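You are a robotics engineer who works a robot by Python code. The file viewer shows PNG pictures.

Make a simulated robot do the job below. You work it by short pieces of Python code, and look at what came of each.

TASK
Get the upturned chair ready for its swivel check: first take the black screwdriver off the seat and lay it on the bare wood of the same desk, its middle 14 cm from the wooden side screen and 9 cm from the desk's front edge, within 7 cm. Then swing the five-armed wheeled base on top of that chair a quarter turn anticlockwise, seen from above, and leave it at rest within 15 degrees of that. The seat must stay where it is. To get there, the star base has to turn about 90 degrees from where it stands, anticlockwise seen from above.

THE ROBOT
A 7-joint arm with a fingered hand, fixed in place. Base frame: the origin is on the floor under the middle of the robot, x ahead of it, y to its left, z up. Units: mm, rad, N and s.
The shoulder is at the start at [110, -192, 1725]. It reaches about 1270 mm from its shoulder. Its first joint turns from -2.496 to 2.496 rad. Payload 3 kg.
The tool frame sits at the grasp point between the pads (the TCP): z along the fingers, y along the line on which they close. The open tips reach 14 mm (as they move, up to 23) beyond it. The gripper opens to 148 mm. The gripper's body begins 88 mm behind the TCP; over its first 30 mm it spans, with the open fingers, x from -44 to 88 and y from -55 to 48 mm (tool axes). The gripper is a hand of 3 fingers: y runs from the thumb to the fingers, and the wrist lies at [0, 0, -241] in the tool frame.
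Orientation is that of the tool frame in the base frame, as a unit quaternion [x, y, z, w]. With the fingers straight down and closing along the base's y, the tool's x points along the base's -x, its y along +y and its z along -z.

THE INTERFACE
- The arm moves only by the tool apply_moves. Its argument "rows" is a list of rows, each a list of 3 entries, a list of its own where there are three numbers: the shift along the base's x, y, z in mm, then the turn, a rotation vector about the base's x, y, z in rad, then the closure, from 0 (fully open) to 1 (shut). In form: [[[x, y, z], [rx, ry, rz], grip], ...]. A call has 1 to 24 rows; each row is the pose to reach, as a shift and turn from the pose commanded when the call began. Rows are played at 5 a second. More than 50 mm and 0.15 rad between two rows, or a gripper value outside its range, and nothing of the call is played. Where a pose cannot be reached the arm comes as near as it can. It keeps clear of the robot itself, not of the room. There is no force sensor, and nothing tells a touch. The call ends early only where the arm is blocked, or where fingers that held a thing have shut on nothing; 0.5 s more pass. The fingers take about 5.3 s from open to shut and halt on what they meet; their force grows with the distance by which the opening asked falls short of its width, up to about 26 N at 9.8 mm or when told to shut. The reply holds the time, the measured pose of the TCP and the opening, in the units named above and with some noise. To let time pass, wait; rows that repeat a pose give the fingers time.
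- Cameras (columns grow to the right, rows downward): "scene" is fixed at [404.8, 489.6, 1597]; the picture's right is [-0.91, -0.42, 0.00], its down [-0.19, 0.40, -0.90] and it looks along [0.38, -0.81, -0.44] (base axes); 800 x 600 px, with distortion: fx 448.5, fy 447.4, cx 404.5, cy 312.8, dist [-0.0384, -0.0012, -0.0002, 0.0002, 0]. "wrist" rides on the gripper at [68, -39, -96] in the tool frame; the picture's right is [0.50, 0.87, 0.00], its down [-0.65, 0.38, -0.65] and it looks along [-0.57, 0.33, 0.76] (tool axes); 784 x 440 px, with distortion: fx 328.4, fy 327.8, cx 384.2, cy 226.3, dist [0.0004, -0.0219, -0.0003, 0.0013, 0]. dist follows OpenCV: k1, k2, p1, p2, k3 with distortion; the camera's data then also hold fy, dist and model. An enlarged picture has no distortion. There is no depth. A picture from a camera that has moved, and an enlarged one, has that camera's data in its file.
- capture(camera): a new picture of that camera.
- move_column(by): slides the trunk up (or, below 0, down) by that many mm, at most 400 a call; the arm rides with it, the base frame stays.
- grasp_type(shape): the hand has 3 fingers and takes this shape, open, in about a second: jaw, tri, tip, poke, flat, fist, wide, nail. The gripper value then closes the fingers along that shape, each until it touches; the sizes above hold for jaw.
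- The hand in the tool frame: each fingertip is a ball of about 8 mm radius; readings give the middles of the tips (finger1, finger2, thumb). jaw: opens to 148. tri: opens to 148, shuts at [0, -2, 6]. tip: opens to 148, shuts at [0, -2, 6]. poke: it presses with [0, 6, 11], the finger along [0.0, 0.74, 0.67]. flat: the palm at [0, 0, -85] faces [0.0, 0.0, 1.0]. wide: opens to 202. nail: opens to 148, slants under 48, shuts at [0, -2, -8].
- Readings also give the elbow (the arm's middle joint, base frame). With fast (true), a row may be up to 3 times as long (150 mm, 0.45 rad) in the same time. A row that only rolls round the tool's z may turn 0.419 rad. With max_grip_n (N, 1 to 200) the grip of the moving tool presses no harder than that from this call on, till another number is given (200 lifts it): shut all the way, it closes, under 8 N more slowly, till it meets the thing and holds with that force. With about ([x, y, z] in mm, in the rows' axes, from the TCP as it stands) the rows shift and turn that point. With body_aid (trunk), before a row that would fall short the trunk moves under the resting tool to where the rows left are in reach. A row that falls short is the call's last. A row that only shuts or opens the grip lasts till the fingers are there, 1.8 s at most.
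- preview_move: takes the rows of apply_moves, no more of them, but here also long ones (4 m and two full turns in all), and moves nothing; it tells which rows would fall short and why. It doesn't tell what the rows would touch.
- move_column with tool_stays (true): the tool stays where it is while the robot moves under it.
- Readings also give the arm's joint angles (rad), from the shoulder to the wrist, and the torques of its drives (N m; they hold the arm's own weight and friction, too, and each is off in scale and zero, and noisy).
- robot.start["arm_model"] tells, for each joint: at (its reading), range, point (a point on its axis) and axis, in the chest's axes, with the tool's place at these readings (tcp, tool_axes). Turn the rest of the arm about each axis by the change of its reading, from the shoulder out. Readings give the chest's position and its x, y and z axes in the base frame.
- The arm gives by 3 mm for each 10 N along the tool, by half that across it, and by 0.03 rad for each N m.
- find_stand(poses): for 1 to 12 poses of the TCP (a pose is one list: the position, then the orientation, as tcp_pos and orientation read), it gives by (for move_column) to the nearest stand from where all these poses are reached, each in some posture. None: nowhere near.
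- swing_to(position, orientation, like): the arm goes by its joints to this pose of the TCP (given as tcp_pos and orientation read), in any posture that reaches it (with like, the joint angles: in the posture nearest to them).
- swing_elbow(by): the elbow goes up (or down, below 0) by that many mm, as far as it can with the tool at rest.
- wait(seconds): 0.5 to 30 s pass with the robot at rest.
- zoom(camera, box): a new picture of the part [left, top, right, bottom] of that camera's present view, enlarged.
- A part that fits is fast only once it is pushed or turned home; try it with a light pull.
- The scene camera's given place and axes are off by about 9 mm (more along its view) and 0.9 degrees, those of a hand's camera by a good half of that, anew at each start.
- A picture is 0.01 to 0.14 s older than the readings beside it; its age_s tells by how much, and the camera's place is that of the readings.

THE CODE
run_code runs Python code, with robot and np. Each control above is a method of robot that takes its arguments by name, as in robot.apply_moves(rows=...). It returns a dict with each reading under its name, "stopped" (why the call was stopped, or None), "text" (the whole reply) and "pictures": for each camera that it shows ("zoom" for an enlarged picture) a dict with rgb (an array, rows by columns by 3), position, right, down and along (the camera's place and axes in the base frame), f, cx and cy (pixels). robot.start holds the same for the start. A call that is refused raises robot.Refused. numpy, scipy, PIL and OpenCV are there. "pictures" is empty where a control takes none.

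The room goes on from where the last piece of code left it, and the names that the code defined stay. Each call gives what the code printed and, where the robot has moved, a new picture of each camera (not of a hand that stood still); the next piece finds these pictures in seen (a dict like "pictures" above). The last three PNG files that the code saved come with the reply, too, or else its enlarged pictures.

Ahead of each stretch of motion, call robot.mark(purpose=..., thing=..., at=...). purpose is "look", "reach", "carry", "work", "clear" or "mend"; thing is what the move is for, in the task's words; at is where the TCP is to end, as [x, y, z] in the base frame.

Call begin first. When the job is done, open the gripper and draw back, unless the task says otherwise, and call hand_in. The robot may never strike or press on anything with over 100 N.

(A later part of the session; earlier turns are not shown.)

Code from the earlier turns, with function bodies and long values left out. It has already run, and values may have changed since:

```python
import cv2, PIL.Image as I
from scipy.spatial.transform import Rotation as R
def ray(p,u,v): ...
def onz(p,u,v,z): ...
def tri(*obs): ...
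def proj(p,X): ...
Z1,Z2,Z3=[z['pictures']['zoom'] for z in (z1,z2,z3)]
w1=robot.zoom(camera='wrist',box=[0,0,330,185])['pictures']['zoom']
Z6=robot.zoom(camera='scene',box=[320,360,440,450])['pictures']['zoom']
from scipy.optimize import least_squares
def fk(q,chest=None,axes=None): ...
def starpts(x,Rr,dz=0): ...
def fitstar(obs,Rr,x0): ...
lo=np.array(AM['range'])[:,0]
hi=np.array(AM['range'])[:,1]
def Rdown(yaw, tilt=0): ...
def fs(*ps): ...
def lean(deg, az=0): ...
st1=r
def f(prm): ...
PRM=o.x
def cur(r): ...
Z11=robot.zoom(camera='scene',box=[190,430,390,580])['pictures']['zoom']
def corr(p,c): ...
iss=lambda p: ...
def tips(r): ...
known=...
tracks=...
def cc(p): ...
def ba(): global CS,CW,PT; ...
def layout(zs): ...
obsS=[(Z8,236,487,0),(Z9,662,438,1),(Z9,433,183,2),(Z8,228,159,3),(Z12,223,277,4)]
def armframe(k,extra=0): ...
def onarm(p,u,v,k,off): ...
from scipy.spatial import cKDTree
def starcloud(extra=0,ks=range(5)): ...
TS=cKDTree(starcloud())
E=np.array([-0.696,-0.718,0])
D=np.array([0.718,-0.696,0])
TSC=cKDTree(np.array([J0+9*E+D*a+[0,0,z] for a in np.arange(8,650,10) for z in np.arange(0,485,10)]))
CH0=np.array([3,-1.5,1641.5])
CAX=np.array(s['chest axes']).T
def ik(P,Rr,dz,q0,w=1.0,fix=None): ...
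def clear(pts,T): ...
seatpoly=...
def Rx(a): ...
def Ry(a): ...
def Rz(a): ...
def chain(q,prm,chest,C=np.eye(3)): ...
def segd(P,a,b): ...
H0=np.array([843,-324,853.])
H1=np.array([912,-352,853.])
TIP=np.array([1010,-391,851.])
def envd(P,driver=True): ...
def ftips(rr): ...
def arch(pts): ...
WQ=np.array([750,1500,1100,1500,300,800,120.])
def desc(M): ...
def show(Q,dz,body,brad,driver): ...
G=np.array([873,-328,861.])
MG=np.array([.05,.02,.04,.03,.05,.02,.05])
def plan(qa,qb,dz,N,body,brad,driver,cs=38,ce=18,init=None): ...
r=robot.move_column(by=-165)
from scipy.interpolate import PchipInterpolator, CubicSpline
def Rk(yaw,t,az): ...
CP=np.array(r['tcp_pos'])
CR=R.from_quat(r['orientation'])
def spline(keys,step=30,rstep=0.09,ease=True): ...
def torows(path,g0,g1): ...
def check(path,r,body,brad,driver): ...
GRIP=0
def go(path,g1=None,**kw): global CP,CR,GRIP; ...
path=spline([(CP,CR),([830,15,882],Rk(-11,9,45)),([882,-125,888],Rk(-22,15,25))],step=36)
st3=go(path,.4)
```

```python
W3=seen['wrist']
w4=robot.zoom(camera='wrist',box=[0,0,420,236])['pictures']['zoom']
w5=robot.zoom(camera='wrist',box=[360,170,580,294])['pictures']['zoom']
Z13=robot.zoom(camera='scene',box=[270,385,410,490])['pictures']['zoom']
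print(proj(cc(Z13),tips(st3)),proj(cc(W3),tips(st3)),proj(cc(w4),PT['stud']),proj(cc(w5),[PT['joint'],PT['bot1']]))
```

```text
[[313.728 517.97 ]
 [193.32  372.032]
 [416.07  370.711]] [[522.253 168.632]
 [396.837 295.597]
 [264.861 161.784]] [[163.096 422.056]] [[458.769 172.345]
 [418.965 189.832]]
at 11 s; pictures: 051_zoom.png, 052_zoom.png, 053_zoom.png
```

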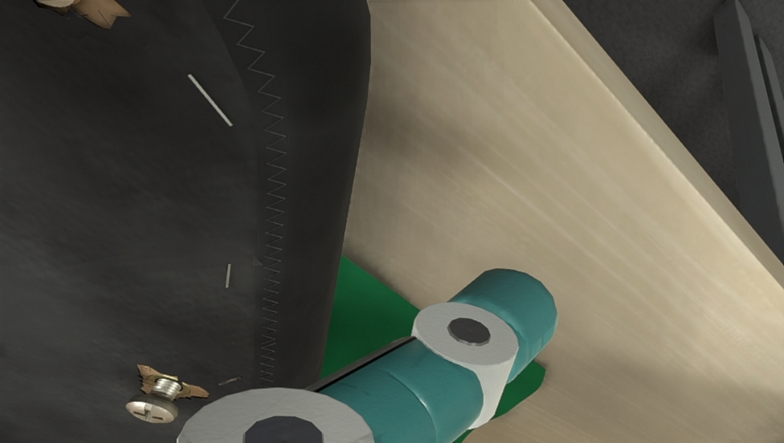

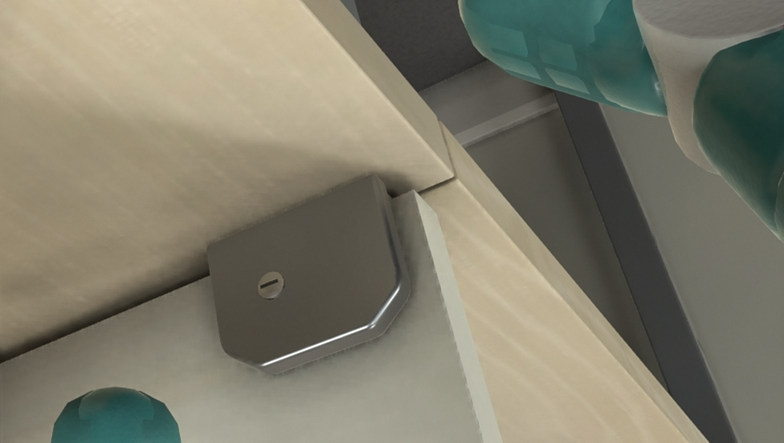

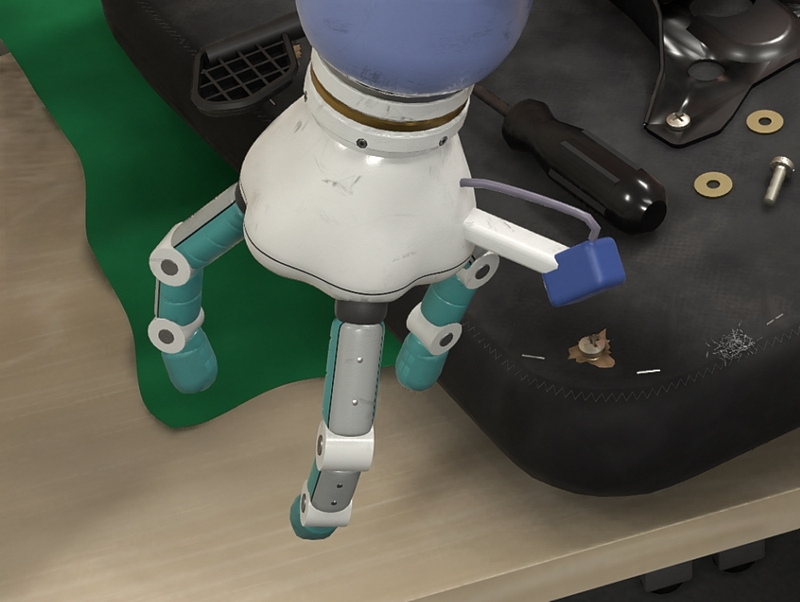

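```python
known+=[(Z13,313,518,tips(st3)[0]),(Z13,193,372,tips(st3)[1]),(Z13,417,370,tips(st3)[2])]
tracks['stud']=[(Z6,153,382),(w1,346,25),(w4,151,410)]
tracks['st1']=[(Z6,288,586),(w4,210,100)]
tracks['st2']=[(Z6,207,511),(w4,228,276)]
tracks['joint'].append((w5,455,177));tracks['bot1'].append((w5,413,190))
tracks['brs2']=[(Z11,186,246),(w5,270,285)]
ba()
zs=(PT['st1'][2]+PT['st2'][2])/2
layout(zs)
print(proj(cc(W3),tips(st3)))
z6=cc(Z6)
for u,v in [(275,315),(310,335),(340,355),(380,383),(408,404),(431,420)]: print(onz(z6,u,v,zs+15).round(1))
```

```text
CS [-3.816 -6.947  6.402  0.009  0.01   0.001] CW [-2.969 -4.986 -0.677  0.002 -0.006 -0.004] rms 0.4769344727152834 max 1.6619696460224953
green [1019.4 -199.1  755.3]
joint [1054.    24.4  748.3]
stud [ 945.2 -305.5  840.5]
scr1 [1073.  -523.6  836.3]
tip [1012.7 -398.4  845.2]
brs [1358.6 -472.6  794.5]
spc [1561.9  168.2  826.3]
spa [1287.6   30.1  859.1]
top1 [1052.3    8.7 1229.6]
top2 [1063.6   21.3 1232. ]
bot1 [1053.1    8.2  755.5]
bot2 [1065.6   20.7  755.9]
st1 [ 848.9 -241.2  826.5]
st2 [ 897.7 -263.9  826.6]
brs2 [1080.5  -33.   774.2]
tip [1018. -405.  839.] neck [ 930. -368.  841.] end [ 836. -331.  841.]
scr1 [1082. -535.  827.]
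scr2 [ 866. -415.  827.]
scr3 [ 789. -552.  827.]
wash1 [ 829. -378.  827.]
wash2 [ 826. -432.  827.]
bolt [ 802. -393.  827.]
stud [ 948. -307.  827.]
stud2 [ 829. -256.  827.]
platecorner [ 857. -397.  827.]
platecorner [ 877. -402.  827.]
50 column [ 925. -547.  877.]
60 column [ 917. -533.  887.]
70 column [ 910. -518.  897.]
c front [ 824. -223.  822.]
c left [1220. -432.  822.]
c back [1034. -815.  822.]
c right [ 623. -595.  822.]
edge0 [1162.  140.  750.]
edge joint [1051.   26.  750.]
edge1 [ 877. -151.  750.]
edge2 [ 672. -364.  750.]
green [1021. -204.  750.]
green2 [ 944. -286.  750.]
screen back [1373. -309.  750.]
[[519.942 168.243]
 [394.468 296.222]
 [260.146 161.097]]
[ 922.9 -362.   841.5]
[ 903.7 -356.6  841.5]
[ 886.6 -350.5  841.5]
[ 863.9 -341.8  841.5]
[ 848.1 -335.1  841.5]
[ 835.6 -330.3  841.5]
at 11 s; pictures: none, as the robot has not moved
```

```python
XS,_=fitstar([(cc(p),u,v,k) for p,u,v,k in obsS],304,[925,-545,1240,110,0,0]);print(XS)
TS=cKDTree(starcloud())
H0=np.array([847,-333,844.]);H1=np.array([918,-361,844.]);TIP=np.array([1014,-400,844.])
sp32=(seatpoly+[4,-9]).astype(np.float32)
def envd(P,driver=True):
    dd=np.array([-cv2.pointPolygonTest(sp32,(float(p[0]),float(p[1])),True) for p in P])
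    dz=P[:,2]-829
    ds=np.where((dd>0)&(dz>0),np.hypot(dd,dz),np.maximum(dd,dz))
    L=[ds,P[:,2]-750,segd(P,np.array([990,-472,859.]),np.array([1074,-301,859.]))-8,segd(P,np.array([1044,-341,859.]),np.array([1054,-306,859.]))-17,np.linalg.norm(P-[945,-305,836],axis=1)-8]
    if driver:L+=[segd(P,H0,H1)-15.5,segd(P,H1,TIP)-4]
    return np.min(L,0)
FT=np.array(st3['fingertips'])
path=spline([(CP,CR),([896,-220,880],Rk(-22,15,3)),([890,-295,882],Rk(-22,13,-28)),([880,-337,880],Rk(-22,10,-24))],step=26)
check(path,st3,FT,9,True)
print(robot.preview_move(rows=torows(path,.4,.4))['text'])
```

```text
[ 900.039 -533.177 1273.798  102.388    0.001   -0.047]
[ 0.91  0.57 -0.61  0.15  0.15 -0.65 -0.77] 0.0 [ 884. -133.  887.] [-22.  15.  23.] star 59 scr 202 env [119. 131.  53.]
[ 0.92  0.57 -0.62  0.15  0.14 -0.65 -0.8 ] 0.0 [ 888. -150.  885.] [-22.  15.  20.] star 54 scr 210 env [112. 118.  43.]
[ 0.94  0.57 -0.61  0.15  0.12 -0.65 -0.83] 0.0 [ 892. -173.  882.] [-22.  15.  15.] star 48 scr 222 env [ 91. 101.  32.]
[ 0.96  0.57 -0.61  0.15  0.1  -0.65 -0.86] 0.0 [ 895. -196.  881.] [-22.  15.   9.] star 41 scr 235 env [70. 84. 30.]
[ 0.98  0.57 -0.61  0.14  0.09 -0.65 -0.89] 0.0 [ 896. -219.  880.] [-22.  15.   3.] star 36 scr 248 env [52. 68. 31.]
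[ 0.99  0.58 -0.61  0.14  0.07 -0.65 -0.92] 0.0 [ 895. -243.  880.] [-22.  15.  -6.] star 31 scr 261 env [36. 56. 31.]
[ 0.99  0.58 -0.6   0.13  0.05 -0.65 -0.95] 0.0 [ 893. -266.  881.] [-22.  14. -18.] star 26 scr 274 env [28. 48. 16.]
[ 0.98  0.59 -0.58  0.13  0.04 -0.66 -0.98] 0.0 [ 891. -289.  882.] [-22.  13. -27.] star 21 scr 288 env [28. 37.  9.]
[ 0.99  0.59 -0.57  0.13  0.06 -0.67 -1.01] 0.0 [ 887. -312.  882.] [-22.  12. -29.] star 18 scr 305 env [28. 31. 14.]
[ 1.01  0.59 -0.55  0.13  0.08 -0.67 -1.04] 0.0 [ 882. -329.  881.] [-22.  11. -26.] star 18 scr 321 env [24. 31. 25.]
[ 1.01  0.59 -0.55  0.13  0.1  -0.67 -1.05] 0.0 [ 880. -337.  880.] [-22.  10. -24.] star 18 scr 328 env [17. 25. 30.]
every row is in reach
fingertips at the last pose, as now bent (base frame): [[850.0, -297.0, 865.0], [929.0, -329.0, 880.0], [859.0, -387.0, 873.0]]
at 11 s; pictures: scene, wrist
```

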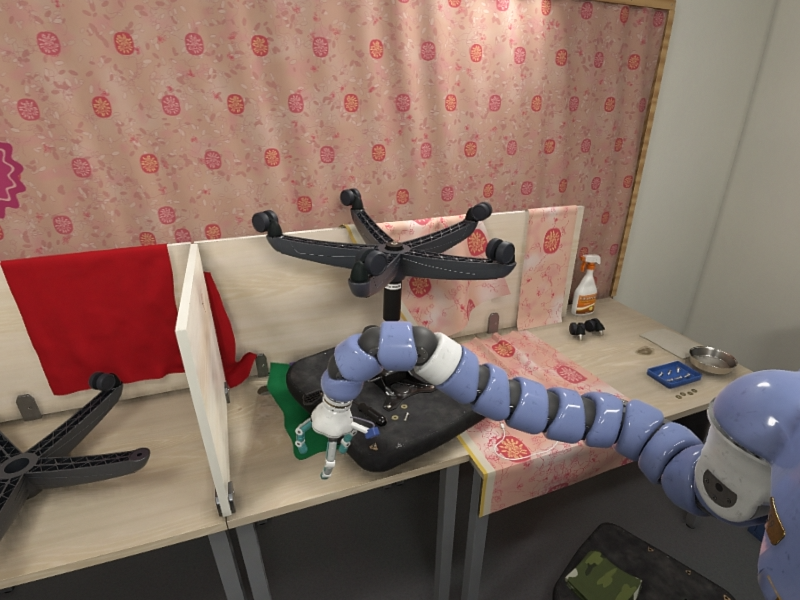

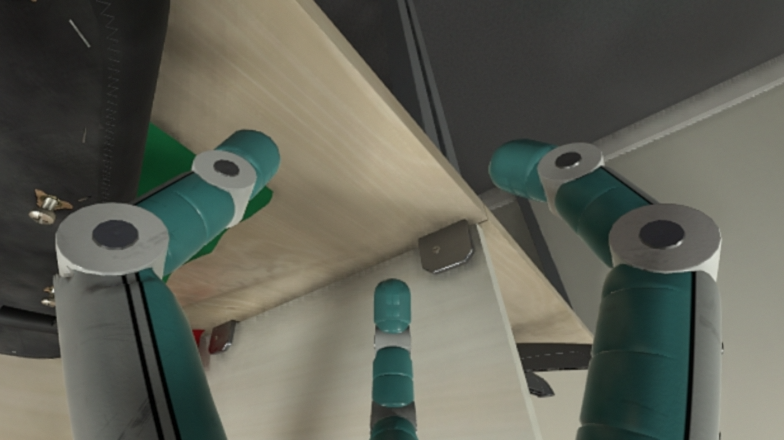

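```python
path=spline([(CP,CR),([898,-220,880],Rk(-22,16,-2)),([893,-293,881],Rk(-22,17,-36)),([880,-339,870],Rk(-22,12,-26))],step=26)
check(path,st3,FT,9,True)
print(robot.preview_move(rows=torows(path,.4,.4))['text'])
```

```text
[ 0.91  0.57 -0.62  0.15  0.15 -0.65 -0.77] 0.0 [ 884. -133.  887.] [-22.  15.  23.] star 59 scr 202 env [119. 131.  53.]
[ 0.93  0.57 -0.62  0.15  0.13 -0.65 -0.8 ] 0.0 [ 889. -151.  885.] [-22.  16.  19.] star 55 scr 210 env [112. 118.  43.]
[ 0.95  0.57 -0.62  0.15  0.1  -0.64 -0.83] 0.0 [ 894. -174.  882.] [-22.  16.  12.] star 50 scr 221 env [ 90. 101.  32.]
[ 0.97  0.57 -0.62  0.15  0.08 -0.64 -0.86] 0.0 [ 897. -197.  881.] [-22.  16.   5.] star 45 scr 234 env [70. 84. 30.]
[ 0.99  0.57 -0.62  0.14  0.06 -0.64 -0.89] 0.0 [ 898. -221.  880.] [-22.  16.  -2.] star 41 scr 247 env [51. 68. 32.]
[ 1.    0.58 -0.63  0.14  0.02 -0.64 -0.91] 0.0 [ 897. -245.  880.] [-22.  16. -15.] star 38 scr 259 env [34. 56. 31.]
[ 1.01  0.59 -0.63  0.13 -0.02 -0.65 -0.94] 0.0 [ 896. -269.  881.] [-22.  17. -28.] star 35 scr 271 env [24. 48. 16.]
[ 1.02  0.59 -0.62  0.13 -0.03 -0.65 -0.96] 0.0 [ 893. -292.  881.] [-22.  17. -36.] star 31 scr 285 env [24. 36. 11.]
[ 1.04  0.59 -0.61  0.13 -0.01 -0.65 -1.  ] 0.0 [ 888. -315.  878.] [-22.  15. -35.] star 30 scr 304 env [22. 28. 14.]
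[ 1.05  0.59 -0.59  0.13  0.03 -0.66 -1.03] 0.0 [ 883. -331.  873.] [-22.  13. -30.] star 31 scr 322 env [18. 25. 22.]
[ 1.06  0.58 -0.59  0.13  0.05 -0.66 -1.04] 0.0 [ 880. -339.  870.] [-22.  12. -26.] star 32 scr 330 env [10. 17. 27.]
every row is in reach
fingertips at the last pose, as now bent (base frame): [[851.0, -299.0, 854.0], [929.0, -331.0, 872.0], [860.0, -389.0, 864.0]]
at 11 s; pictures: scene, wrist
```

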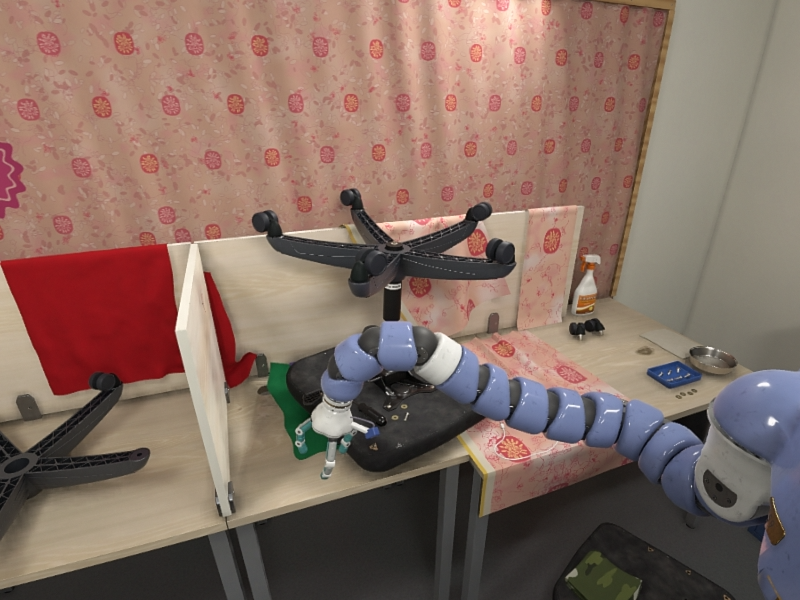

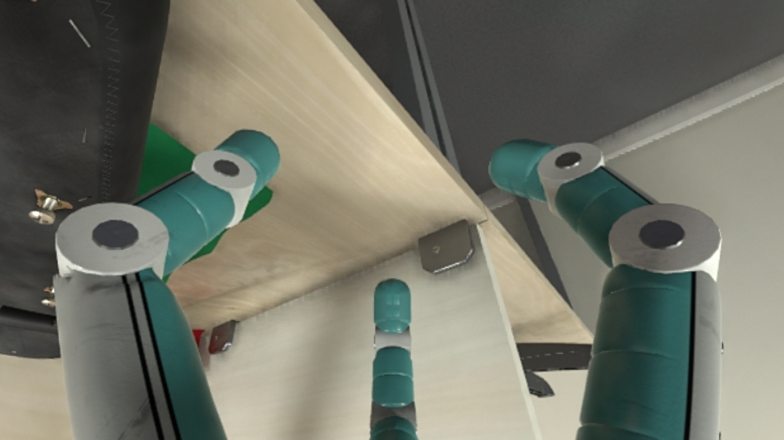

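```python
robot.mark(purpose='reach',thing='black screwdriver',at=[879,-338,851])
path=spline([(CP,CR),([899,-220,880],Rk(-22,16,-2)),([895,-293,882],Rk(-22,17,-36)),([881,-338,871],Rk(-22,12,-26))],step=26)
st4=go(path)
W4=robot.capture(camera='wrist')['pictures']['wrist']
w6=robot.zoom(camera='wrist',box=[60,0,620,315])['pictures']['zoom']
Z14=robot.zoom(camera='scene',box=[310,355,450,460])['pictures']['zoom']
```

```text
clock: 14.2
tcp_pos: [879.2, -336.3, 869.2]
orientation: [0.189, 0.976, -0.027, 0.101]
finger_gap: 88.7
shape: jaw
fingertips: [[44.9, 25.9, 5.8], [-44.8, 25.9, 6.0], [0.5, -52.4, 5.5]]
joint angles: [1.054, 0.571, -0.588, 0.141, 0.016, -0.672, -1.049]
joint torques: [-0.2, 14.9, 0.93, 6.21, -0.25, 0.13, -0.01]
elbow: [575.8, -347.9, 1078.3]
joints allow a turn about the tool's z of: [4.014, -1.92]
trunk travel left (down, up): [-278.0, 612.0]
chest position: [2.3, -3.3, 1074.1]
chest axes: [[1.0, 0.0, -0.002], [0.0, 1.0, 0.002], [0.002, -0.002, 1.0]]
stopped None cmd [ 881. -338.  871.] err [-1.8  1.7 -1.8] [-0.    -0.     0.001] star 36
at 14 s; pictures: scene, wrist, 060_zoom.png, 061_zoom.png
```

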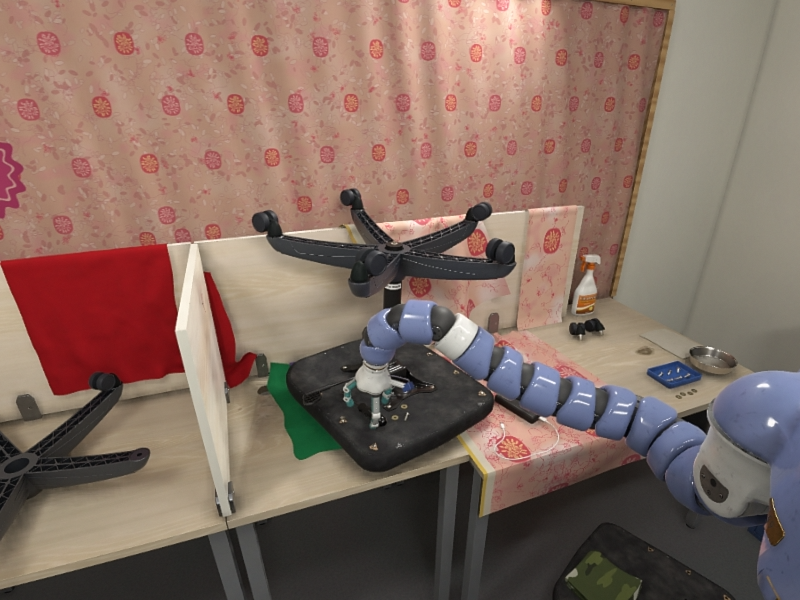

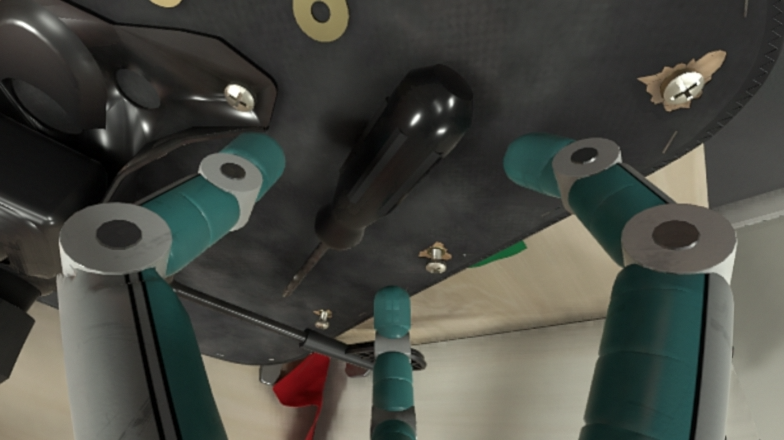

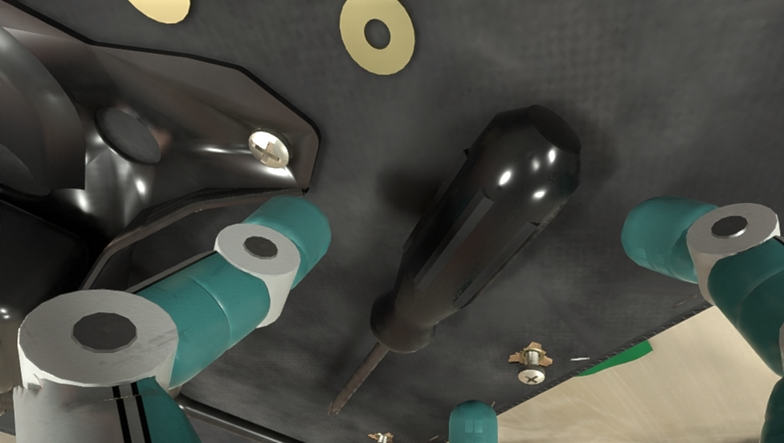

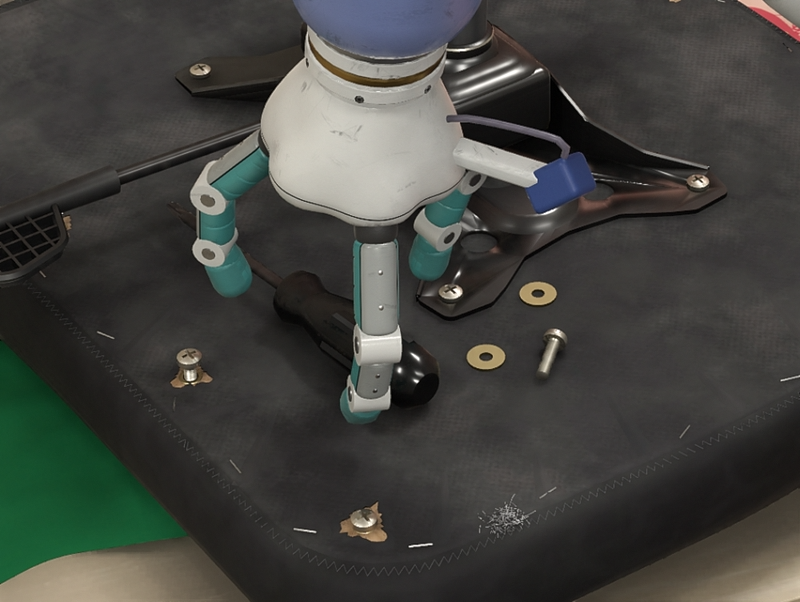

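```python
print(proj(cc(Z14),tips(st4)),proj(cc(W4),tips(st4)))
known+=[(Z14,360,405,tips(st4)[0]),(Z14,232,279,tips(st4)[1]),(Z14,427,262,tips(st4)[2])]
tracks['stud'].append((w6,531,378));tracks['tip']=[(Z6,131,207),(w1,216,43),(w6,331,413)]
tracks['wash1']=[(Z6,500,383),(w6,377,33)];tracks['scr2']=[(Z6,458,305),(w6,267,149)]
tracks['stud2']=[(Z6,357,572),(W4,686,92)];tracks['st2'].append((W4,670,141)) if False else None
tracks['st1'].append((W4,670,141))
tracks['end']=[(Z6,431,420),(w6,553,129)]
ba()
print(proj(cc(W4),tips(st4)))
for u,v in [(402,322),(430,280),(470,232),(520,172),(553,129)]: print(onz(cc(w6),u,v,PT['end'][2]).round(1))
for u,v in [(275,315),(310,335),(340,355),(380,383),(408,404),(431,420)]: print(onz(cc(Z6),u,v,PT['end'][2]).round(1))
U=PT['tip']-PT['end'];print(np.linalg.norm(U),np.degrees(np.arctan2(U[1],U[0])));U/=np.linalg.norm(U)
for p,u,v in [(w6,465,165),(w6,560,210),(w6,410,240),(w6,470,300),(w6,398,280),(w6,436,322),(Z6,400,360),(Z6,372,425),(Z6,340,318),(Z6,305,375)]:
    o,d=ray(cc(p),u,v);n=np.cross(d,U);n/=np.linalg.norm(n);rr=(o-PT['end'])@n
    t=np.linalg.lstsq(np.c_[U,-d],o-PT['end'],rcond=None)[0][0];print(round(t),round(rr,1))
```

```text
[[364.714 403.555]
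 [241.055 280.891]
 [432.103 266.131]] [[525.8   159.225]
 [390.379 298.585]
 [259.979 156.87 ]]
CS [-5.886 -7.125  6.15   0.008  0.014  0.003] CW [-3.27  -5.565 -0.896  0.001 -0.007 -0.001] rms 0.4874206770892193 max 1.8549160385508723
green [1018.1 -199.9  755.2]
joint [1053.5   23.4  748.4]
stud [ 942.8 -304.5  841.7]
scr1 [1070.1 -524.1  836.2]
tip [1012.2 -400.4  842.5]
brs [1354.4 -473.   795.5]
spc [1560.7  165.3  827. ]
spa [1286.2   28.5  859.9]
top1 [1051.7    7.5 1229.5]
top2 [1063.1   20.  1231.9]
bot1 [1052.6    7.2  755.6]
bot2 [1065.2   19.5  755.7]
st1 [ 845.4 -237.9  830.5]
st2 [ 894.7 -262.   828.6]
brs2 [1079.7  -34.1  774.4]
wash1 [ 823.6 -372.1  831.8]
scr2 [ 857.4 -404.1  836.5]
stud2 [ 824.8 -250.6  834.5]
end [ 832.1 -327.1  844.4]
[[526.753 160.492]
 [391.575 299.464]
 [261.383 158.87 ]]
[ 916.4 -361.7  844.4]
[ 890.6 -352.6  844.4]
[ 867.1 -342.1  844.4]
[ 844.8 -332.2  844.4]
[ 832.2 -327.1  844.4]
[ 918.8 -359.   844.4]
[ 899.6 -353.5  844.4]
[ 882.7 -347.4  844.4]
[ 860.2 -338.6  844.4]
[ 844.4 -331.8  844.4]
[ 832.  -327.   844.4]
194.42885837698526 -22.150104688740004
21 12.5
14 -14.4
54 14.2
59 -13.4
74 10.2
79 -9.8
29 11.9
22 -14.6
66 11.9
64 -14.2
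at 14 s; pictures: none, as the robot has not moved
```

```python
G=np.array([872.5,-336,850.5])
path=spline([(CP,CR),(G,Rk(-22,7,-22))],step=10,rstep=.05,ease=False)
check(path,st4,ftips(46)-[0,0,2],8,True)
robot.mark(purpose='reach',thing='black screwdriver',at=[float(a) for a in G])
r=go(path,.47)
r=go([(CP,CR)],1.0,max_grip_n=12)
st5=r
Z15=robot.zoom(camera='scene',box=[310,355,450,460])['pictures']['zoom']
```

```text
[ 1.02  0.57 -0.56  0.14  0.04 -0.67 -1.06] 0.0 [ 878. -337.  864.] [-22.  10. -25.] star 32 scr 330 env [ 9. 13. 18.]
[ 1.01  0.57 -0.55  0.13  0.05 -0.68 -1.06] 0.0 [ 875. -337.  857.] [-22.   9. -24.] star 32 scr 331 env [ 8.  9. 15.]
[ 1.    0.57 -0.54  0.13  0.07 -0.68 -1.07] 0.0 [ 872. -336.  850.] [-22.   7. -22.] star 33 scr 331 env [3. 6. 8.]
clock: 15.4
tcp_pos: [871.2, -336.0, 848.4]
orientation: [0.191, 0.98, -0.012, 0.06]
finger_gap: 77.3
shape: jaw
fingertips: [[39.0, 23.0, 6.6], [-41.3, 22.1, 6.0], [0.1, -47.1, 6.4]]
joint angles: [1.021, 0.572, -0.555, 0.127, 0.08, -0.677, -1.054]
joint torques: [-0.97, 14.07, 0.55, 3.6, 0.19, -0.26, -0.01]
elbow: [586.4, -360.3, 1075.0]
joints allow a turn about the tool's z of: [4.014, -1.92]
trunk travel left (down, up): [-278.0, 612.0]
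chest position: [2.3, -2.0, 1076.9]
chest axes: [[1.0, 0.0, -0.002], [0.0, 1.0, 0.0021], [0.002, -0.0021, 1.0]]
stopped None cmd [ 872.5 -336.   850.5] err [-1.3  0.  -2.1] [-0.001  0.    -0.001] star 34
clock: 18.1
tcp_pos: [871.1, -335.7, 848.0]
orientation: [0.19, 0.98, -0.012, 0.06]
finger_gap: 35.4
shape: jaw
fingertips: [[11.5, 9.5, 2.5], [-11.8, 9.5, 3.6], [0.2, -28.8, 6.3]]
joint angles: [1.023, 0.572, -0.557, 0.127, 0.079, -0.677, -1.052]
joint torques: [-0.43, 16.95, 2.06, 7.35, -0.08, 0.22, -0.03]
elbow: [585.8, -354.4, 1074.9]
joints allow a turn about the tool's z of: [4.014, -1.92]
trunk travel left (down, up): [-278.0, 612.0]
chest position: [2.4, -2.0, 1076.9]
chest axes: [[1.0, 0.0, -0.0021], [0.0, 1.0, 0.0021], [0.0021, -0.0021, 1.0]]
stopped None cmd [ 872.5 -336.   850.5] err [-1.4  0.3 -2.5] [-0.001  0.     0.001] star 35
at 18 s; pictures: scene, wrist, 065_zoom.png
```

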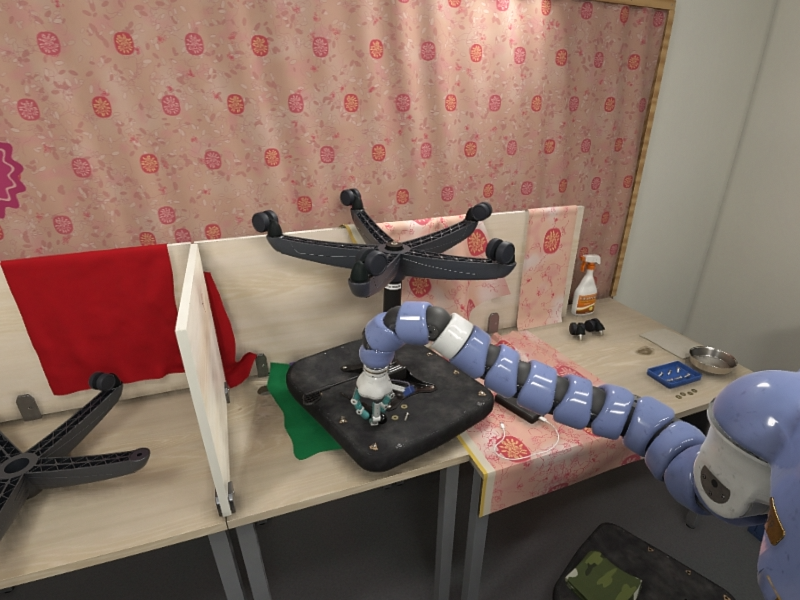

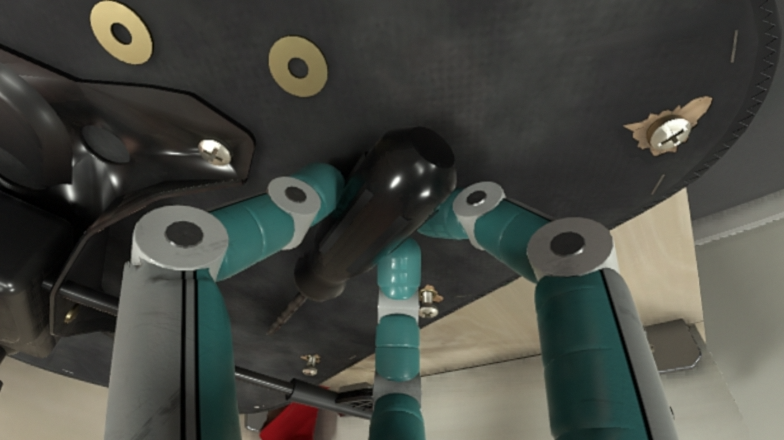

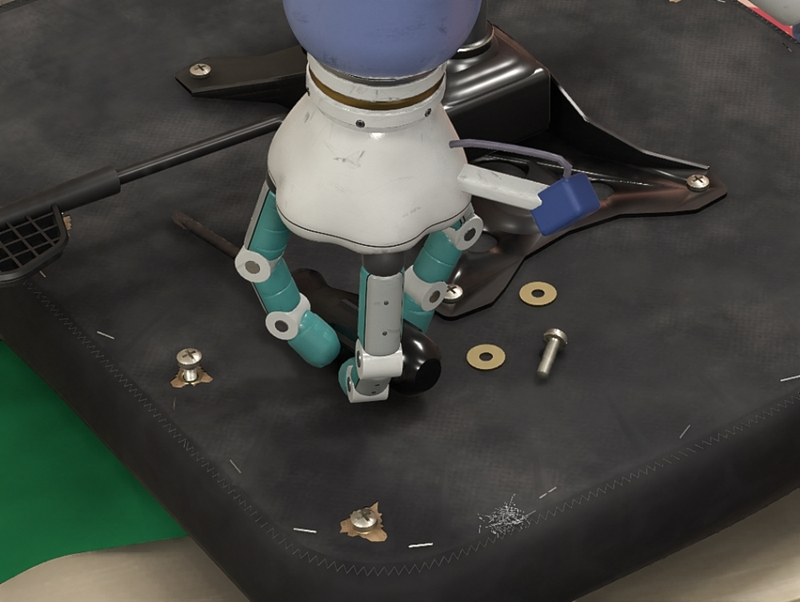

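```python
W5=seen['wrist']
e5,r1=tri((cc(Z15),428,373),(cc(W5),435,148));t5,r2=tri((cc(Z15),175,215),(cc(W5),271,331))
print(e5,r1,t5,r2,np.linalg.norm(t5-e5))
T5=np.array(st5['tcp_pos']);R5=R.from_quat(st5['orientation'])
u5=(t5-e5)/np.linalg.norm(t5-e5)
SD=R5.inv().apply(np.array([e5+u5*a for a in (15,60,95,145,194)])-T5);print(SD.round(1))
body=np.vstack([st5['fingertips'],SD]);brad=np.array([9,9,9,14,14,12,4,4])
J0=np.array([1053,25,750.])
def ed(P): return np.array([(P-J0)@E-12,(P-J0)@D]).round()
YP=22
RP=Rk(YP,7,YP)
target=J0+152*E+90*D
PL=target-RP.apply(SD[2]-(SD[2]-SD[1])*0.2);PL[2]=750+(850.5-831)
print('PL',PL,[ed(PL+RP.apply(b)) for b in body],'green',ed(PT['green']))
path=spline([(CP,CR),([876,-328,872],Rk(-22,12,-15)),([882,-280,884],Rk(-19,17,15)),([900,-215,880],Rk(-10,21,38)),([935,-175,845],Rk(6,18,38)),(PL+[-3,0,28],Rk(YP,9,YP))],step=22,rstep=.07)
check(path,st5,body,brad,False)
print(robot.preview_move(rows=torows(path+[(PL,RP)],1,1))['text'])
```

```text
[ 831.4 -328.3  851.7] [0.7, 0.7] [1012.4 -403.5  833.9] [1.0, 1.0] 196.80670720277803
[[  24.2   -8.1   -5.3]
 [ -19.8   -8.6    4.2]
 [ -54.    -9.    11.6]
 [-102.9   -9.5   22.2]
 [-150.8  -10.    32.5]]
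PL [ 963.944 -156.512  769.5  ] [array([187.,  49.]), array([165.,  59.]), array([191.,  89.]), array([206.,  60.]), array([165.,  78.]), array([134.,  93.]), array([ 88., 114.]), array([ 44., 134.])] green [174. 131.]
[ 1.03  0.57 -0.56  0.13  0.07 -0.67 -1.05] 0.0 [ 873. -335.  857.] [-22.   9. -20.] star 33 scr 332 env [15. 18. 13. 16. 13. 13. 18.  4.]
[ 1.07  0.57 -0.59  0.14  0.06 -0.67 -1.04] 0.0 [ 875. -330.  870.] [-22.  11. -16.] star 36 scr 330 env [27. 31. 25. 27. 26. 28. 35.  2.]
[ 1.11  0.57 -0.62  0.15  0.07 -0.66 -1.02] 0.0 [ 878. -317.  878.] [-22.  14.  -7.] star 40 scr 325 env [35. 40. 32. 34. 35. 37. 46. 14.]
[ 1.11  0.54 -0.63  0.17  0.06 -0.66 -1.03] 0.0 [ 880. -294.  883.] [-20.  16.   8.] star 44 scr 316 env [41. 46. 35. 38. 40. 33. 52. 17.]
[ 1.1   0.54 -0.63  0.17  0.09 -0.66 -1.04] 0.0 [ 883. -272.  884.] [-18.  18.  18.] star 45 scr 304 env [42. 47. 35. 39. 40. 30. 50. 13.]
[ 1.07  0.53 -0.62  0.18  0.13 -0.65 -1.07] 0.0 [ 888. -250.  883.] [-16.  19.  28.] star 46 scr 289 env [42. 47. 33. 38. 39. 38. 52. 13.]
[ 1.03  0.53 -0.6   0.17  0.17 -0.65 -1.1 ] 0.0 [ 895. -228.  882.] [-13.  20.  35.] star 45 scr 274 env [46. 52. 30. 36. 39. 44. 58. 25.]
[ 0.99  0.53 -0.58  0.17  0.19 -0.64 -1.14] 0.0 [ 901. -213.  880.] [-9. 21. 38.] star 43 scr 259 env [53. 60. 29. 37. 44. 53. 67. 45.]
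[ 0.94  0.53 -0.56  0.17  0.2  -0.64 -1.2 ] 0.0 [ 909. -201.  874.] [-6. 21. 39.] star 41 scr 245 env [59. 67. 30. 38. 50. 62. 77. 65.]
[ 0.89  0.53 -0.53  0.16  0.2  -0.63 -1.27] 0.0 [ 918. -191.  866.] [-2. 20. 40.] star 43 scr 230 env [64. 74. 35. 40. 57. 72. 89. 85.]
[ 0.84  0.53 -0.51  0.15  0.19 -0.63 -1.34] 0.0 [ 927. -182.  856.] [ 2. 19. 39.] star 48 scr 216 env [ 70.  81.  42.  44.  64.  82. 101. 104.]
[ 0.79  0.53 -0.49  0.14  0.18 -0.62 -1.41] 0.0 [ 934. -176.  846.] [ 6. 18. 38.] star 55 scr 204 env [76. 88. 50. 48. 72. 86. 96. 99.]
[ 0.74  0.54 -0.47  0.13  0.17 -0.62 -1.47] 0.0 [ 941. -170.  837.] [ 9. 17. 37.] star 62 scr 193 env [74. 79. 57. 53. 73. 77. 87. 89.]
[ 0.69  0.54 -0.44  0.12  0.16 -0.61 -1.53] 0.0 [ 946. -165.  828.] [12. 15. 36.] star 68 scr 183 env [65. 69. 60. 59. 64. 67. 76. 78.]
[ 0.62  0.54 -0.41  0.11  0.14 -0.61 -1.6 ] 0.0 [ 952. -161.  818.] [16. 13. 34.] star 73 scr 172 env [55. 59. 51. 54. 54. 56. 65. 65.]
[ 0.55  0.55 -0.37  0.1   0.12 -0.61 -1.66] 0.0 [ 957. -158.  809.] [19. 11. 30.] star 79 scr 162 env [45. 49. 42. 45. 44. 45. 52. 51.]
[ 0.5   0.55 -0.34  0.09  0.1  -0.61 -1.71] 0.0 [ 960. -157.  801.] [21. 10. 25.] star 83 scr 155 env [38. 41. 35. 38. 36. 37. 42. 40.]
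[ 0.47  0.55 -0.33  0.08  0.09 -0.61 -1.74] 0.0 [ 961. -157.  798.] [22.  9. 22.] star 86 scr 152 env [34. 37. 32. 35. 32. 33. 38. 35.]
every row is in reach
fingertips at the last pose, as now bent (base frame): [[949.0, -151.0, 764.0], [971.0, -141.0, 767.0], [975.0, -183.0, 762.0]]
at 18 s; pictures: scene, wrist
```

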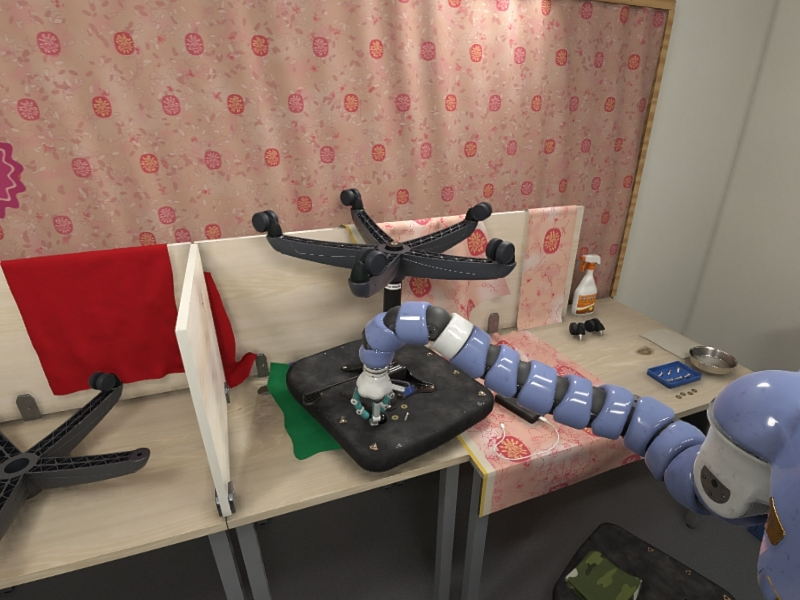

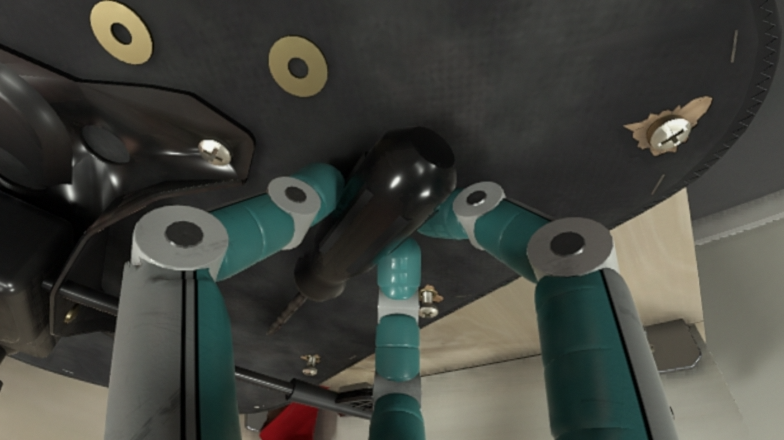

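```python
SL=tri((cc(Z6),70,177),(cc(W5),293,388),(cc(W4),303,337),(cc(w1),224,86));print('sleeve',SL)
print('paddle',tri((cc(Z1),142,291),(cc(w1),308,142)))
for u,v in [(113,285),(115,312),(135,314),(170,295),(172,268),(300,218)]: print(onz(cc(Z1),u,v,860).round(),end=' ')
print()
def envd(P,driver=True):
    dd=np.array([-cv2.pointPolygonTest(sp32,(float(p[0]),float(p[1])),True) for p in P])
    dz=P[:,2]-831
    ds=np.where((dd>0)&(dz>0),np.hypot(dd,dz),np.maximum(dd,dz))
    a=onz(cc(Z1),300,218,SL[0][2]);b=onz(cc(Z1),113,285,SL[0][2]);c=onz(cc(Z1),170,295,SL[0][2]);d=onz(cc(Z1),135,314,SL[0][2]);e=onz(cc(Z1),172,268,SL[0][2])
    L=[ds,P[:,2]-750,segd(P,a,b)-6,segd(P,c,d)-5,segd(P,c,e)-5,segd(P,d,b)-5,segd(P,(c+e)/2,(d+b)/2)-6,np.linalg.norm(P-[943,-304.5,837],axis=1)-8]
    return np.min(L,0)
keys=[(CP,CR),([864,-331,872],Rk(-22,10,-22)),([873,-316,888],Rk(-22,15,-10)),([883,-275,892],Rk(-19,19,13)),([902,-215,885],Rk(-10,22,35)),([935,-175,850],Rk(6,19,36)),(PL+[-3,0,35],Rk(YP,12,YP))]
path=spline(keys,step=16,rstep=.05)
check(path,st5,body,brad,False)
print(len(path),robot.preview_move(rows=torows(path[:24],1,1))['text'])
```

```text
sleeve (array([1032.1, -382.1,  864.2]), [1.7, 1.3, 0.5, 1.6])
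paddle (array([1048.7, -320.6,  861.9]), [0.5, 0.5])
[1077. -319.  860.] [1054. -290.  860.] [1038. -295.  860.] [1027. -328.  860.] [1046. -360.  860.] [ 985. -470.  860.] 
[ 1.03  0.57 -0.56  0.13  0.08 -0.68 -1.05] 0.0 [ 869. -335.  856.] [-22.   8. -23.] star 33 scr 333 env [12. 14. 10. 13. 10.  9. 13.  9.]
[ 1.07  0.58 -0.59  0.14  0.07 -0.68 -1.04] 0.0 [ 865. -333.  867.] [-22.   9. -23.] star 35 scr 336 env [23. 25. 21. 23. 21. 21. 26.  6.]
[ 1.11  0.58 -0.61  0.14  0.07 -0.67 -1.02] 0.0 [ 865. -328.  878.] [-22.  11. -19.] star 36 scr 335 env [33. 37. 31. 33. 32. 34. 41. 10.]
[ 1.11  0.55 -0.63  0.17 -0.01 -0.68 -1.03] 0.1 [ 871. -320.  886.] [-22.  14. -12.] star 39 scr 331 env [41. 46. 39. 40. 41. 44. 54. 21.]
[ 1.09  0.54 -0.63  0.18 -0.03 -0.68 -1.04] 2.9 [ 875. -310.  889.] [-22.  16.  -7.] star 39 scr 324 env [44. 50. 41. 42. 45. 48. 59. 28.]
[ 1.08  0.53 -0.63  0.19 -0.03 -0.68 -1.05] 4.4 [ 878. -296.  891.] [-21.  17.   2.] star 41 scr 316 env [47. 52. 42. 43. 46. 42. 54. 33.]
[ 1.07  0.51 -0.63  0.2  -0.03 -0.68 -1.06] 3.8 [ 882. -281.  892.] [-20.  19.  10.] star 43 scr 309 env [48. 53. 41. 44. 47. 39. 48. 28.]
[ 1.06  0.5  -0.63  0.21 -0.03 -0.68 -1.08] 0.8 [ 885. -266.  892.] [-18.  19.  17.] star 46 scr 300 env [48. 53. 40. 44. 47. 39. 46. 27.]
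[ 1.03  0.5  -0.62  0.21  0.01 -0.68 -1.1 ] 0.0 [ 890. -250.  891.] [-16.  20.  24.] star 47 scr 289 env [47. 53. 38. 42. 45. 44. 45. 25.]
[ 1.    0.5  -0.6   0.21  0.05 -0.67 -1.12] 0.0 [ 895. -234.  889.] [-14.  21.  30.] star 47 scr 278 env [49. 55. 36. 40. 43. 49. 46. 26.]
[ 0.97  0.5  -0.58  0.2   0.08 -0.67 -1.15] 0.0 [ 900. -220.  886.] [-11.  22.  34.] star 47 scr 267 env [53. 60. 33. 39. 45. 53. 51. 38.]
[ 0.94  0.5  -0.57  0.2   0.1  -0.66 -1.18] 0.0 [ 905. -210.  883.] [-9. 22. 36.] star 46 scr 257 env [57. 64. 32. 39. 48. 58. 58. 52.]
[ 0.91  0.5  -0.55  0.2   0.11 -0.66 -1.22] 0.0 [ 910. -202.  879.] [-6. 22. 37.] star 45 scr 246 env [60. 69. 33. 40. 52. 64. 67. 66.]
[ 0.88  0.5  -0.54  0.19  0.12 -0.66 -1.26] 0.0 [ 916. -194.  873.] [-3. 21. 37.] star 44 scr 236 env [64. 73. 35. 41. 56. 71. 76. 80.]
[ 0.85  0.51 -0.52  0.18  0.12 -0.65 -1.31] 0.0 [ 922. -187.  867.] [-1. 21. 37.] star 46 scr 226 env [67. 78. 39. 42. 61. 77. 86. 94.]
[ 0.81  0.51 -0.51  0.18  0.12 -0.65 -1.36] 0.0 [ 928. -182.  860.] [ 2. 20. 37.] star 49 scr 216 env [ 71.  83.  43.  45.  66.  84.  96. 108.]
[ 0.78  0.51 -0.49  0.17  0.12 -0.64 -1.41] 0.0 [ 933. -177.  853.] [ 5. 19. 36.] star 54 scr 208 env [ 75.  87.  49.  48.  71.  91. 105. 109.]
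[ 0.75  0.51 -0.47  0.16  0.11 -0.64 -1.45] 0.0 [ 938. -173.  846.] [ 7. 19. 36.] star 59 scr 200 env [ 79.  89.  54.  51.  76.  87.  99. 102.]
[ 0.72  0.52 -0.46  0.16  0.11 -0.63 -1.5 ] 0.0 [ 942. -169.  840.] [10. 18. 35.] star 64 scr 193 env [76. 82. 60. 55. 76. 81. 92. 95.]
[ 0.68  0.52 -0.44  0.15  0.1  -0.63 -1.54] 0.0 [ 946. -165.  833.] [12. 17. 34.] star 69 scr 185 env [70. 75. 65. 59. 70. 74. 85. 87.]
[ 0.65  0.52 -0.42  0.14  0.1  -0.63 -1.59] 0.0 [ 950. -162.  826.] [15. 16. 32.] star 74 scr 178 env [63. 68. 59. 61. 63. 66. 77. 79.]
[ 0.61  0.53 -0.41  0.13  0.09 -0.62 -1.63] 0.0 [ 954. -160.  819.] [17. 14. 30.] star 79 scr 171 env [56. 60. 53. 54. 56. 59. 69. 70.]
[ 0.57  0.53 -0.39  0.13  0.07 -0.62 -1.68] 0.0 [ 957. -158.  812.] [20. 13. 27.] star 84 scr 164 env [49. 53. 46. 48. 49. 51. 60. 61.]
[ 0.54  0.53 -0.37  0.12  0.06 -0.62 -1.71] 0.0 [ 960. -157.  807.] [21. 12. 24.] star 88 scr 160 env [43. 47. 42. 43. 43. 45. 53. 54.]
[ 0.53  0.53 -0.37  0.12  0.06 -0.62 -1.73] 0.0 [ 961. -157.  804.] [22. 12. 22.] star 90 scr 158 env [41. 44. 39. 41. 41. 42. 50. 50.]
25 would fall short: row 5, 6, 7, 8 (row 5: joint 3, 6 at its end (1 is at the shoulder); short by 10.0 mm and 0.035 rad; another posture of the arm reaches the last pose; with body_aid the robot looks for a place from which the rows are in reach)
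fingertips at the last pose, as now bent (base frame): [[945.0, -151.0, 800.0], [967.0, -142.0, 806.0], [971.0, -183.0, 800.0]]
at 18 s; pictures: scene, wrist
```

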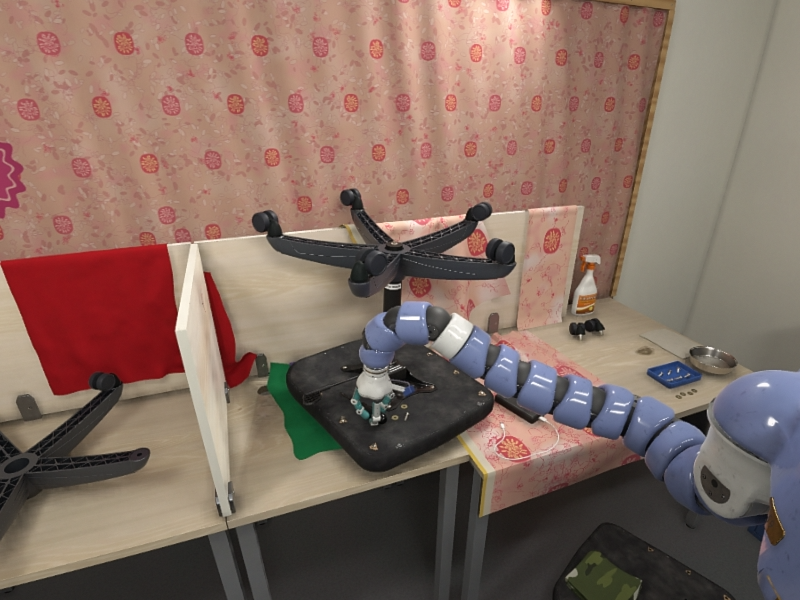

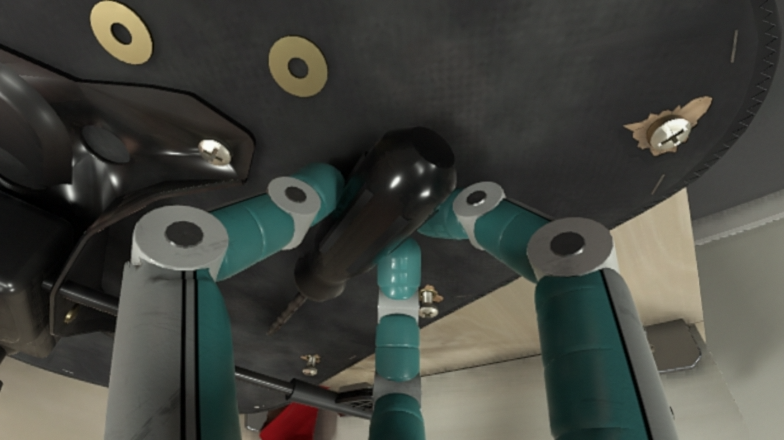

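```python
robot.mark(purpose='carry',thing='black screwdriver',at=[964,-157,770])
path=spline([(CP,CR),([862,-332,868],Rk(-22,8.5,-22)),([866,-328,882],Rk(-22,11.5,-20))],step=10,rstep=.05,ease=False)
check(path,st5,body,brad,False)
pv=robot.preview_move(rows=torows(path,1,1))['text'];print(pv)
if pv.startswith('every'):
    st6=go(path)
    Z16=robot.zoom(camera='scene',box=[310,345,450,450])['pictures']['zoom']
```

```text
[ 1.04  0.57 -0.57  0.13  0.09 -0.68 -1.05] 0.0 [ 866. -334.  858.] [-22.   7. -22.] star 33 scr 335 env [14. 16. 12. 15. 11. 10. 14. 10.]
[ 1.07  0.58 -0.58  0.13  0.09 -0.68 -1.04] 0.0 [ 862. -333.  865.] [-22.   8. -22.] star 34 scr 337 env [21. 24. 19. 22. 19. 19. 23. 10.]
[ 1.08  0.58 -0.59  0.14  0.09 -0.68 -1.03] 0.0 [ 863. -331.  874.] [-22.   9. -21.] star 33 scr 336 env [29. 32. 27. 30. 28. 28. 34.  8.]
[ 1.1   0.58 -0.61  0.14  0.08 -0.67 -1.02] 0.0 [ 866. -328.  882.] [-22.  11. -20.] star 33 scr 334 env [37. 41. 36. 37. 37. 38. 46. 13.]
every row is in reach
fingertips at the last pose, as now bent (base frame): [[858.0, -314.0, 876.0], [880.0, -322.0, 880.0], [855.0, -355.0, 875.0]]
clock: 19.5
tcp_pos: [865.0, -325.8, 881.0]
orientation: [0.192, 0.977, -0.015, 0.097]
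finger_gap: 36.3
shape: jaw
fingertips: [[11.1, 8.8, 3.1], [-12.4, 8.4, 3.0], [-0.2, -30.9, 5.8]]
joint angles: [1.096, 0.571, -0.614, 0.155, 0.042, -0.688, -1.021]
joint torques: [-0.09, 13.93, 1.78, 7.6, -0.24, 0.23, 0.0]
elbow: [568.0, -350.7, 1080.8]
joints allow a turn about the tool's z of: [4.014, -1.92]
trunk travel left (down, up): [-278.0, 612.0]
chest position: [2.4, -2.0, 1076.9]
chest axes: [[1.0, 0.0, -0.002], [0.0, 1.0, 0.0021], [0.002, -0.002, 1.0]]
stopped None cmd [ 866. -328.  882.] err [-1.   2.2 -1. ] [ 0.002  0.004 -0.004] star 34
at 19 s; pictures: scene, wrist, 073_zoom.png
```

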